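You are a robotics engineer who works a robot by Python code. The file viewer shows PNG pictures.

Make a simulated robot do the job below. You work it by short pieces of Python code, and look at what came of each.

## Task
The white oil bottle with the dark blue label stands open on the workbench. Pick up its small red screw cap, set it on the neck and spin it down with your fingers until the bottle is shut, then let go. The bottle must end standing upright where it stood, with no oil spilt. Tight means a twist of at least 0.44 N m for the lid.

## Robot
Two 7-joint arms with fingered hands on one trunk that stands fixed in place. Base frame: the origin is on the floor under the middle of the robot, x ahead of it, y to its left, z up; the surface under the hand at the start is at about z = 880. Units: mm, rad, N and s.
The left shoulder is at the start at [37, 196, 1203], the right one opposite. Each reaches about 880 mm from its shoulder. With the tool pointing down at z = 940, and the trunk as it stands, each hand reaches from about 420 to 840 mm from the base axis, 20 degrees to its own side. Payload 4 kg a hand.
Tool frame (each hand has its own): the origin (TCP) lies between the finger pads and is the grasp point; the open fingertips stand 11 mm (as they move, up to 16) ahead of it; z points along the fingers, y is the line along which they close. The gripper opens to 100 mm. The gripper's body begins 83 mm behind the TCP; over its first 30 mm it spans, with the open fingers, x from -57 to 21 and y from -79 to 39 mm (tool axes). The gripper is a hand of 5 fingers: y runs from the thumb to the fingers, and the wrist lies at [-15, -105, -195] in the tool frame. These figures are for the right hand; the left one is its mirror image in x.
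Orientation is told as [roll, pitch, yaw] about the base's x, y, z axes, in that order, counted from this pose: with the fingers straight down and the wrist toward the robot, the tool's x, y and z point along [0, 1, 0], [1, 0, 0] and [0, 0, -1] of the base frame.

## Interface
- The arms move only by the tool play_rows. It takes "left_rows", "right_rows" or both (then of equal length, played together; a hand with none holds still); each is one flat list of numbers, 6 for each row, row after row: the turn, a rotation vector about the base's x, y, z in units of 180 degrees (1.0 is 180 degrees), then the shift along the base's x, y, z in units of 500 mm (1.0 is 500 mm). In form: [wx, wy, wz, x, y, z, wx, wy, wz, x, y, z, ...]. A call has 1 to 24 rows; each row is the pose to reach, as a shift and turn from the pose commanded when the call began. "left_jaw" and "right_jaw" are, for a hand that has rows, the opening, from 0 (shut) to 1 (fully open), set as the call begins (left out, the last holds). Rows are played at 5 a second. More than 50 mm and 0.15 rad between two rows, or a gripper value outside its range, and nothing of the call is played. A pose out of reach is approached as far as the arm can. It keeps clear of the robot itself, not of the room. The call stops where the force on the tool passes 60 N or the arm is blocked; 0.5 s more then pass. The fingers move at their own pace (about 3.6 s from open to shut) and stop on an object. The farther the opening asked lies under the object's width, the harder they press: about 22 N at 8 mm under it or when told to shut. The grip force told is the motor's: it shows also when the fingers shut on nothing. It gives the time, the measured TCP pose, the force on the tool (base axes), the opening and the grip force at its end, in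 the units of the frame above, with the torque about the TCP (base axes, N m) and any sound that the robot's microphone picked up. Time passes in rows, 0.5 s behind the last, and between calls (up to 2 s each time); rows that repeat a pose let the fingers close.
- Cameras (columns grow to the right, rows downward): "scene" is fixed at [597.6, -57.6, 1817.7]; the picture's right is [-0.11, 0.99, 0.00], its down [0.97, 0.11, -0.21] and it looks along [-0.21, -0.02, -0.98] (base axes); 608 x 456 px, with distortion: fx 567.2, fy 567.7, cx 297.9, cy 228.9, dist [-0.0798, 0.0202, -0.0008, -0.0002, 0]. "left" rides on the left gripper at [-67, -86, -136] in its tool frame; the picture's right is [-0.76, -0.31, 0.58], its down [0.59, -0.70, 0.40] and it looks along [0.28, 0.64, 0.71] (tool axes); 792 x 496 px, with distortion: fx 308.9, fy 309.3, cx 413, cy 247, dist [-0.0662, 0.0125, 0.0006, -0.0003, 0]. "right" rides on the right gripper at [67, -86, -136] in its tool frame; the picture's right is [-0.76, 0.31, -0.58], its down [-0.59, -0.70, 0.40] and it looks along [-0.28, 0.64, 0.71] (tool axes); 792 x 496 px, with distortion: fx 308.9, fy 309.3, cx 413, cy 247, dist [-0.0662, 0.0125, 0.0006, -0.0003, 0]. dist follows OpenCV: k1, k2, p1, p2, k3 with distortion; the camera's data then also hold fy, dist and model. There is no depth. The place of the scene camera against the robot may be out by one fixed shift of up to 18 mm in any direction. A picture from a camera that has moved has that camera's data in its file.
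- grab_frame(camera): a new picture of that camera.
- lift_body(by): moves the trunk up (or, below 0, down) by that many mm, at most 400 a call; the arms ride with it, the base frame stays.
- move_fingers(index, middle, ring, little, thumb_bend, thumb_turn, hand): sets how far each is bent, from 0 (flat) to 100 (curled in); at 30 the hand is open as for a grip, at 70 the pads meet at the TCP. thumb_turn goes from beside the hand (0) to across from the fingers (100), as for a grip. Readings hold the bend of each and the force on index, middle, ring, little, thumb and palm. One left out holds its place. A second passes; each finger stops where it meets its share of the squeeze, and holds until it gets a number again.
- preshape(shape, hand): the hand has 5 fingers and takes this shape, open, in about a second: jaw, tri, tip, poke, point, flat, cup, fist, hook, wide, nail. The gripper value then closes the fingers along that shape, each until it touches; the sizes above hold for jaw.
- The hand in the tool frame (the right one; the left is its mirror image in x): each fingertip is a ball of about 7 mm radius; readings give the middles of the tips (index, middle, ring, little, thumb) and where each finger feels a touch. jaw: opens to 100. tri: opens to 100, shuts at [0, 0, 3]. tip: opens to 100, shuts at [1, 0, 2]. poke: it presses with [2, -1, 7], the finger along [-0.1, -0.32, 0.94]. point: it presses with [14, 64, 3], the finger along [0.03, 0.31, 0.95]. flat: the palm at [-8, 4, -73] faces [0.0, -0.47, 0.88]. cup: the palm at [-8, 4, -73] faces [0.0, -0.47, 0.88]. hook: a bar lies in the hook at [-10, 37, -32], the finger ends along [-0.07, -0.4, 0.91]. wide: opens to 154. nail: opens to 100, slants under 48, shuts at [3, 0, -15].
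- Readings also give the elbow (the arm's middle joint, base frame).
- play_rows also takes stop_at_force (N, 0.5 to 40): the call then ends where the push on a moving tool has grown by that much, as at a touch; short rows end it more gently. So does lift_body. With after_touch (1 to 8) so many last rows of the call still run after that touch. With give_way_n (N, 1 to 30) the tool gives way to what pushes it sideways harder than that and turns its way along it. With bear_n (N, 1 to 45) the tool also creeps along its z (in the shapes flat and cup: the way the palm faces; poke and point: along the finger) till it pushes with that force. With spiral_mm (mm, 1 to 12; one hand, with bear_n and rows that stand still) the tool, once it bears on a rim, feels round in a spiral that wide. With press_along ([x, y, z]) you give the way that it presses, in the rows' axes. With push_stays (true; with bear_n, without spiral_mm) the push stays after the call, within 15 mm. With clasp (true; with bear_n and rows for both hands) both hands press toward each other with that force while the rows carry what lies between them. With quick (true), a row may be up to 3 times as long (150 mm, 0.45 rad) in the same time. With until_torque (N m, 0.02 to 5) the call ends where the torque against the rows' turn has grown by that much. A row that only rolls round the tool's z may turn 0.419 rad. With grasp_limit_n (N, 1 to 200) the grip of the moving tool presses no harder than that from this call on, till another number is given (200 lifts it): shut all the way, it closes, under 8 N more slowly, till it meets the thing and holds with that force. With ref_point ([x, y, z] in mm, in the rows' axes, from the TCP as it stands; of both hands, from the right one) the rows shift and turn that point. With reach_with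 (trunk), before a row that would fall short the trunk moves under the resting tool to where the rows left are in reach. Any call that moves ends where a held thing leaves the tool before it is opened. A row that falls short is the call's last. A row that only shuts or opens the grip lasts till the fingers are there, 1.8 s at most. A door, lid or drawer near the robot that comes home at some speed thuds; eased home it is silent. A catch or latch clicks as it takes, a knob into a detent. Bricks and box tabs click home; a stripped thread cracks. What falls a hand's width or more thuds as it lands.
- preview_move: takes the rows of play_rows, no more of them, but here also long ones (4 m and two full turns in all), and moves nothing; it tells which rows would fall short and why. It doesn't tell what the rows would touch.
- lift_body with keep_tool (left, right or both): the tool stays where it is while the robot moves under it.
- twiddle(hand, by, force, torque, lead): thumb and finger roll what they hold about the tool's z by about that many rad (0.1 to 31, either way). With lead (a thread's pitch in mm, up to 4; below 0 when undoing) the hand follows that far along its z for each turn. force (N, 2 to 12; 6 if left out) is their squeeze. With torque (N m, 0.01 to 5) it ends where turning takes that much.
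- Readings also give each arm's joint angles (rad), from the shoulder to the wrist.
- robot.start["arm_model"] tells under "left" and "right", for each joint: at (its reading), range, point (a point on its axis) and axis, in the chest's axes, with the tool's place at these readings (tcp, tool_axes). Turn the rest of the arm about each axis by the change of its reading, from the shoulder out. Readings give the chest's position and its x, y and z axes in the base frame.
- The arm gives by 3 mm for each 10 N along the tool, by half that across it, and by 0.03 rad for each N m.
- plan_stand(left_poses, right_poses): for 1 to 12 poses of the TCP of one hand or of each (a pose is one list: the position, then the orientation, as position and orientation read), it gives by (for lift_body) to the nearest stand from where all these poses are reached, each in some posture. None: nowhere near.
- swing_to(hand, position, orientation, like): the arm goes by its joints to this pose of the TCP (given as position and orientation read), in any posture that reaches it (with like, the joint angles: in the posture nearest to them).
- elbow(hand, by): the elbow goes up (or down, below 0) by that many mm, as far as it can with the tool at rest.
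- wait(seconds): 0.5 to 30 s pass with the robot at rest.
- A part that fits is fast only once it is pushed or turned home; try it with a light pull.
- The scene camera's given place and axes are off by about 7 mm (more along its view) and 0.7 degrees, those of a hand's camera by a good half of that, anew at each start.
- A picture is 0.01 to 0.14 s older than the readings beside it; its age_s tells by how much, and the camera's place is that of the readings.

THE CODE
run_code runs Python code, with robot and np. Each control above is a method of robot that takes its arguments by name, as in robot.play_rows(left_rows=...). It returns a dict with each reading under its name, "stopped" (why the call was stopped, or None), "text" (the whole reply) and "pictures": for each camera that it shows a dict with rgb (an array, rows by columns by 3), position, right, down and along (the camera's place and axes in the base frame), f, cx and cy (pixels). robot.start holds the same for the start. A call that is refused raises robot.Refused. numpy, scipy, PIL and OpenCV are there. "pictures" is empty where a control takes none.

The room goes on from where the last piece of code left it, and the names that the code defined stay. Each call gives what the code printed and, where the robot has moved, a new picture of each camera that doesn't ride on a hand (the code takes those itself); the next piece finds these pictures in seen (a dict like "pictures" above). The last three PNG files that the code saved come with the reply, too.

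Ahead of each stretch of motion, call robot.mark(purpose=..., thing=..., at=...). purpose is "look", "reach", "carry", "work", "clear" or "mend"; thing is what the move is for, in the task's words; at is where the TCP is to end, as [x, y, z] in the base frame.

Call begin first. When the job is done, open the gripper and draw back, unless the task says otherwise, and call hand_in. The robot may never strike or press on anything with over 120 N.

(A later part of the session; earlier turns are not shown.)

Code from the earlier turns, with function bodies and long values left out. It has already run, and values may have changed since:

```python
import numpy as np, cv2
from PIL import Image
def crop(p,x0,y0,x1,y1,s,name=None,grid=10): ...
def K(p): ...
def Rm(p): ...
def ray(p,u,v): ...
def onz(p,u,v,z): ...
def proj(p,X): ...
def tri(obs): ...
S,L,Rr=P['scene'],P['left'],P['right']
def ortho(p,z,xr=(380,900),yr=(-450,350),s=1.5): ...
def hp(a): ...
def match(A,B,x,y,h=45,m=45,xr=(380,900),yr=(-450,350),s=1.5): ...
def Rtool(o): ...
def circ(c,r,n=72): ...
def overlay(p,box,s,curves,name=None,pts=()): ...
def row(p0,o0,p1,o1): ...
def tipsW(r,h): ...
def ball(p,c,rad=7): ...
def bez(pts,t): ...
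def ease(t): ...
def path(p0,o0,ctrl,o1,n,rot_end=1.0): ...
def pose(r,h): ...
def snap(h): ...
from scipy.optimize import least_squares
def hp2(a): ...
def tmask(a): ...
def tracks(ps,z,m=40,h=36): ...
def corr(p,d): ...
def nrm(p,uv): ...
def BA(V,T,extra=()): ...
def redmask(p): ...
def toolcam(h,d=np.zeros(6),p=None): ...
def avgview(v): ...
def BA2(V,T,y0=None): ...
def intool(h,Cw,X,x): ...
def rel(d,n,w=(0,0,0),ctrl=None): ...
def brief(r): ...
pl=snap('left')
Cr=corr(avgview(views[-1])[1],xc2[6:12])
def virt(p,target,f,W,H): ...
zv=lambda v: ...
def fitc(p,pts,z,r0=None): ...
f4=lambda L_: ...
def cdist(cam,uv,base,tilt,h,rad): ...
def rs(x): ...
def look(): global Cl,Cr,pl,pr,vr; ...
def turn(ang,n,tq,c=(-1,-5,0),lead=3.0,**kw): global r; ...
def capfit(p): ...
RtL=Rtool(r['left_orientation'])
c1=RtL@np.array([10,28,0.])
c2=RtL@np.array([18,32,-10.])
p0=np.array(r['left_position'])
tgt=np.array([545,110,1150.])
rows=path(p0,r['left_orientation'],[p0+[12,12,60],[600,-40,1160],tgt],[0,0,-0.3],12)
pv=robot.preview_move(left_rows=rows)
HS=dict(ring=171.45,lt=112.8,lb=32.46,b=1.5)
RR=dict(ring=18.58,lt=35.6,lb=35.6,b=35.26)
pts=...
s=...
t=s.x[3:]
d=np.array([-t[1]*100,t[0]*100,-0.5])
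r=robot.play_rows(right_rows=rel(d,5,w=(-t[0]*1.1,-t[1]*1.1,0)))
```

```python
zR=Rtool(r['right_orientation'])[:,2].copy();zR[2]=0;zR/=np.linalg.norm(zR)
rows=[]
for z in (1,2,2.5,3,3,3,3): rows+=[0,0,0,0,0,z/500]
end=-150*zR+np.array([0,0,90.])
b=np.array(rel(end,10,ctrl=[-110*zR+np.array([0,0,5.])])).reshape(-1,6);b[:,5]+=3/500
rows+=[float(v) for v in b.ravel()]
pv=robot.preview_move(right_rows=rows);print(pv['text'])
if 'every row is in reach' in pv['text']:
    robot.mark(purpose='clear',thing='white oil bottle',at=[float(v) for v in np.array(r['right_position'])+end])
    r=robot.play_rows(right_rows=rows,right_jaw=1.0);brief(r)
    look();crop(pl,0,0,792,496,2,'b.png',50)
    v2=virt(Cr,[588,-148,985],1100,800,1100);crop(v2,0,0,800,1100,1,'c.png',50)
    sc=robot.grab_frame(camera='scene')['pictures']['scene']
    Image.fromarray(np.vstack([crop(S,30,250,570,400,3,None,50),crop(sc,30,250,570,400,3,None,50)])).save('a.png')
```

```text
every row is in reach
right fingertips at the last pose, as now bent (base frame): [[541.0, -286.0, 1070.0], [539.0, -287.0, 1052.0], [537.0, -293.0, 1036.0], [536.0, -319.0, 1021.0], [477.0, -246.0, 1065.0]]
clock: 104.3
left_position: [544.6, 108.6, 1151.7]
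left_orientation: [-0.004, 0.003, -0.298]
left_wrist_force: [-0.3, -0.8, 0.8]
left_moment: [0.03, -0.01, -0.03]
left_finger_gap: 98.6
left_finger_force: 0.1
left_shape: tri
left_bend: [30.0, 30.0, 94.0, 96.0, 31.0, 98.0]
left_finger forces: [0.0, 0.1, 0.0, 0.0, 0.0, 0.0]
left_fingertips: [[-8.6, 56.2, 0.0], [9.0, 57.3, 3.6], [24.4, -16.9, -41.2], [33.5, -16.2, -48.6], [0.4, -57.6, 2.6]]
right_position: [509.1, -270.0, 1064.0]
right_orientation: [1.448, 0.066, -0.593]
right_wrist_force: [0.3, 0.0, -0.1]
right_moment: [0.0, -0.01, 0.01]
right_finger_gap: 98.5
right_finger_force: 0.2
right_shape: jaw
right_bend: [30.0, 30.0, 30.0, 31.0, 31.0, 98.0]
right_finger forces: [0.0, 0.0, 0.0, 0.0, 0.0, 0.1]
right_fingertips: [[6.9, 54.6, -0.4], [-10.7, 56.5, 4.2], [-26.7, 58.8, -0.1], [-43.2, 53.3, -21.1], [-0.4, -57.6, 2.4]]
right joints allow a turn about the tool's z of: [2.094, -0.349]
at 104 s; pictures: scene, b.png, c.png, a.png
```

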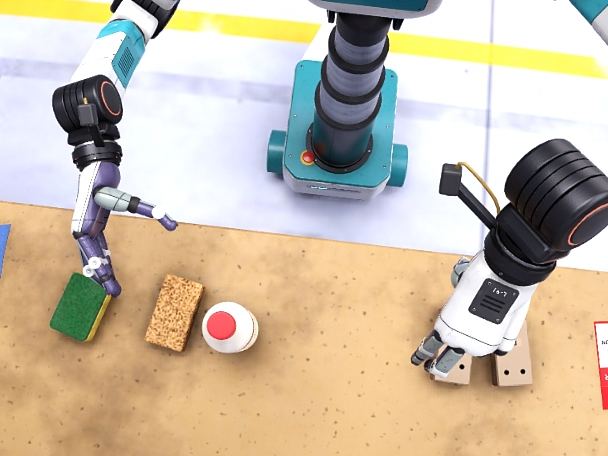

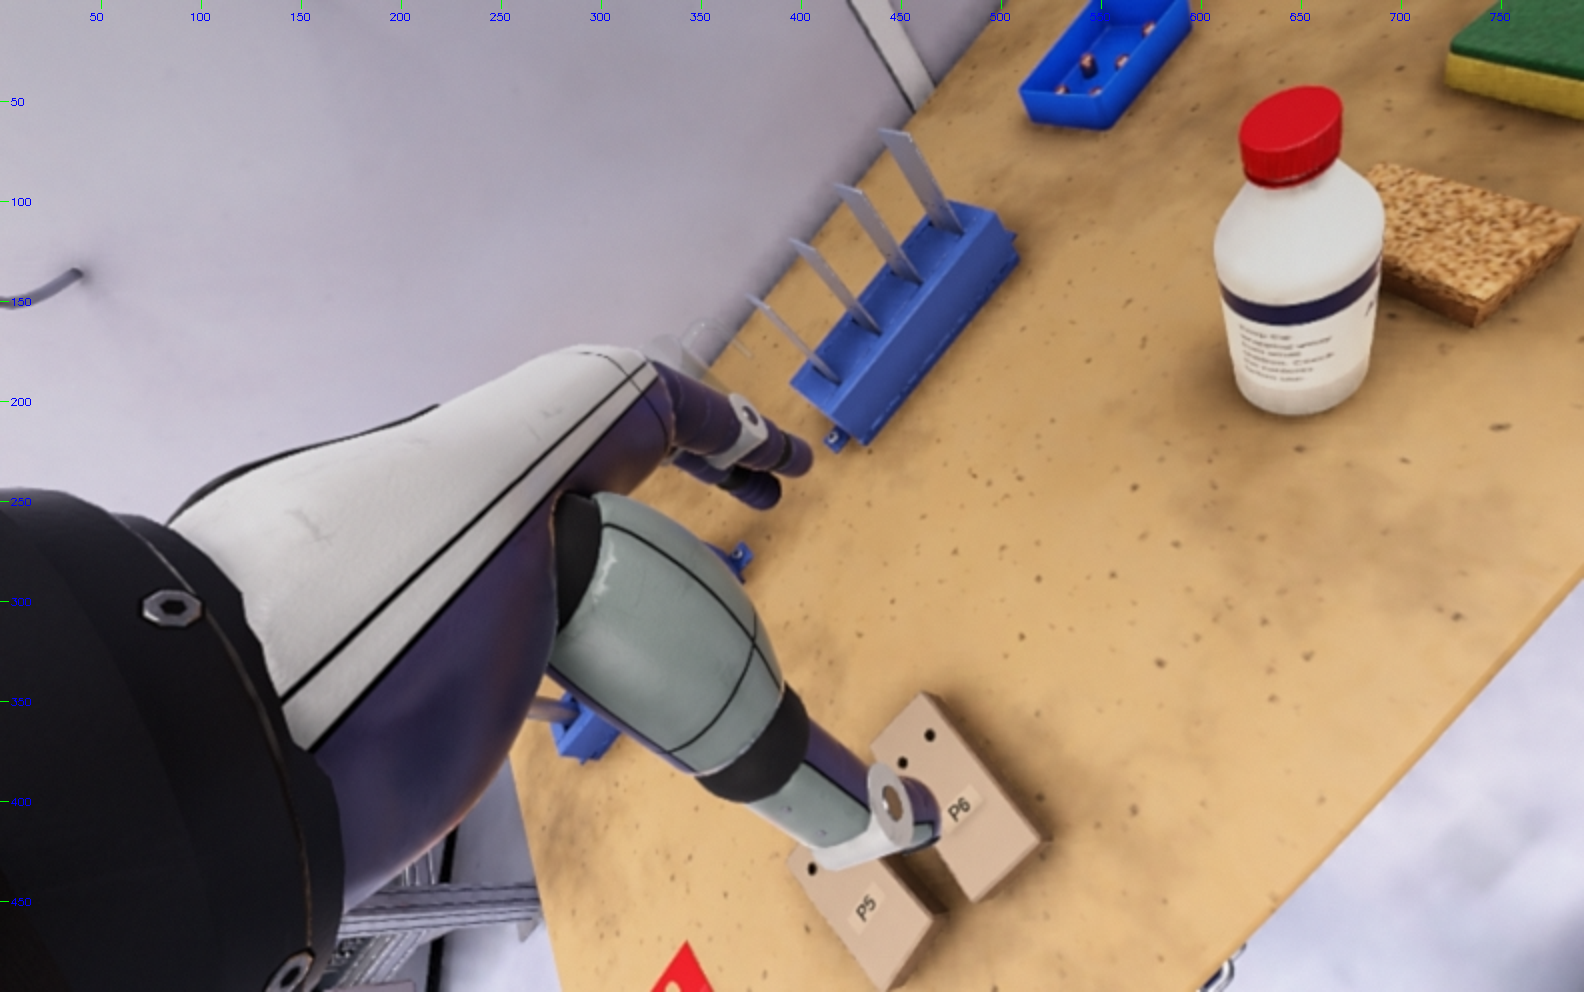

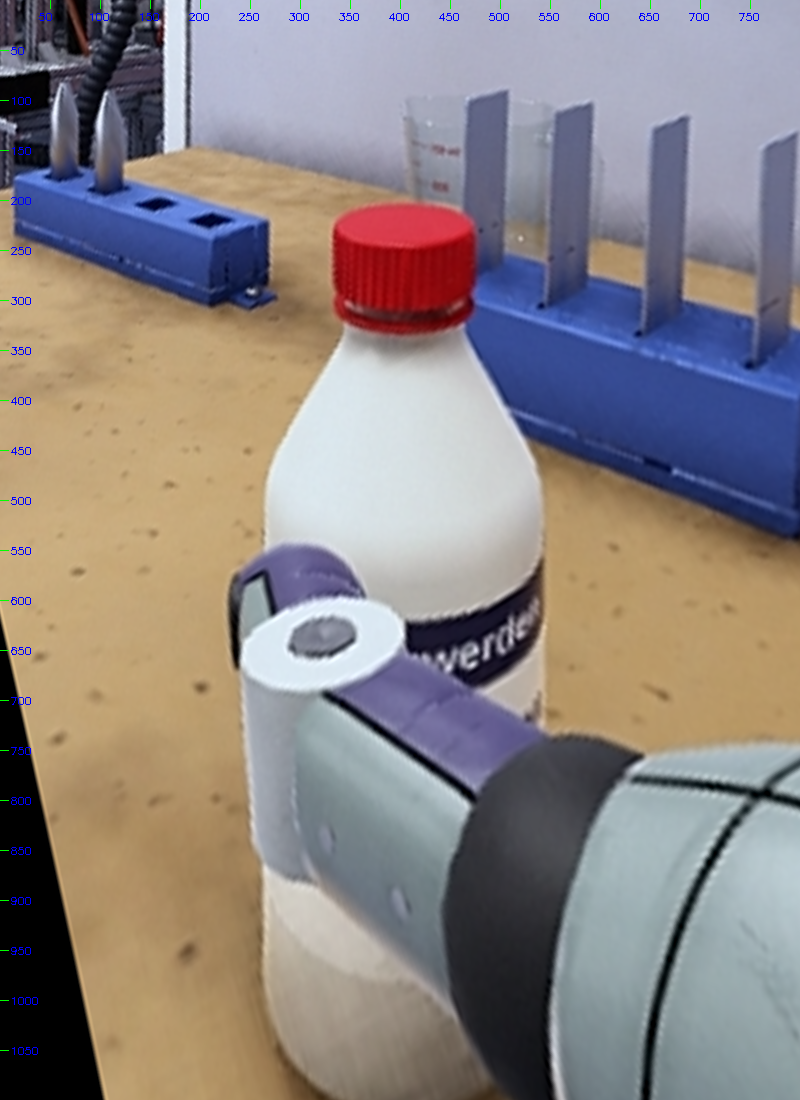

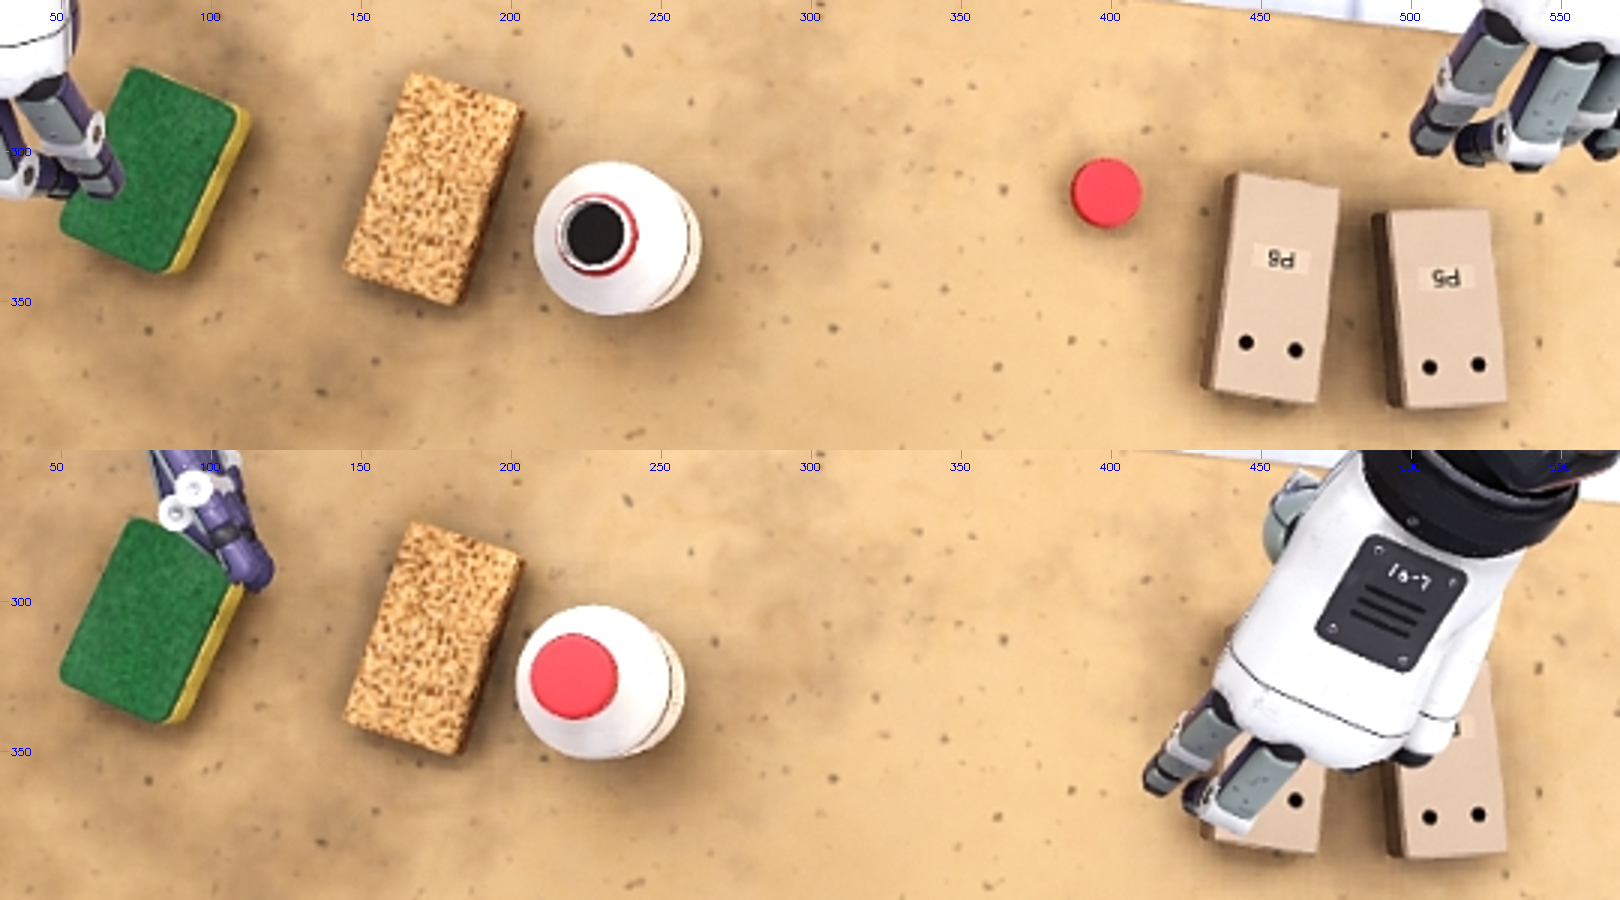

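Request:
hand_in()

```text
Handed in.
```

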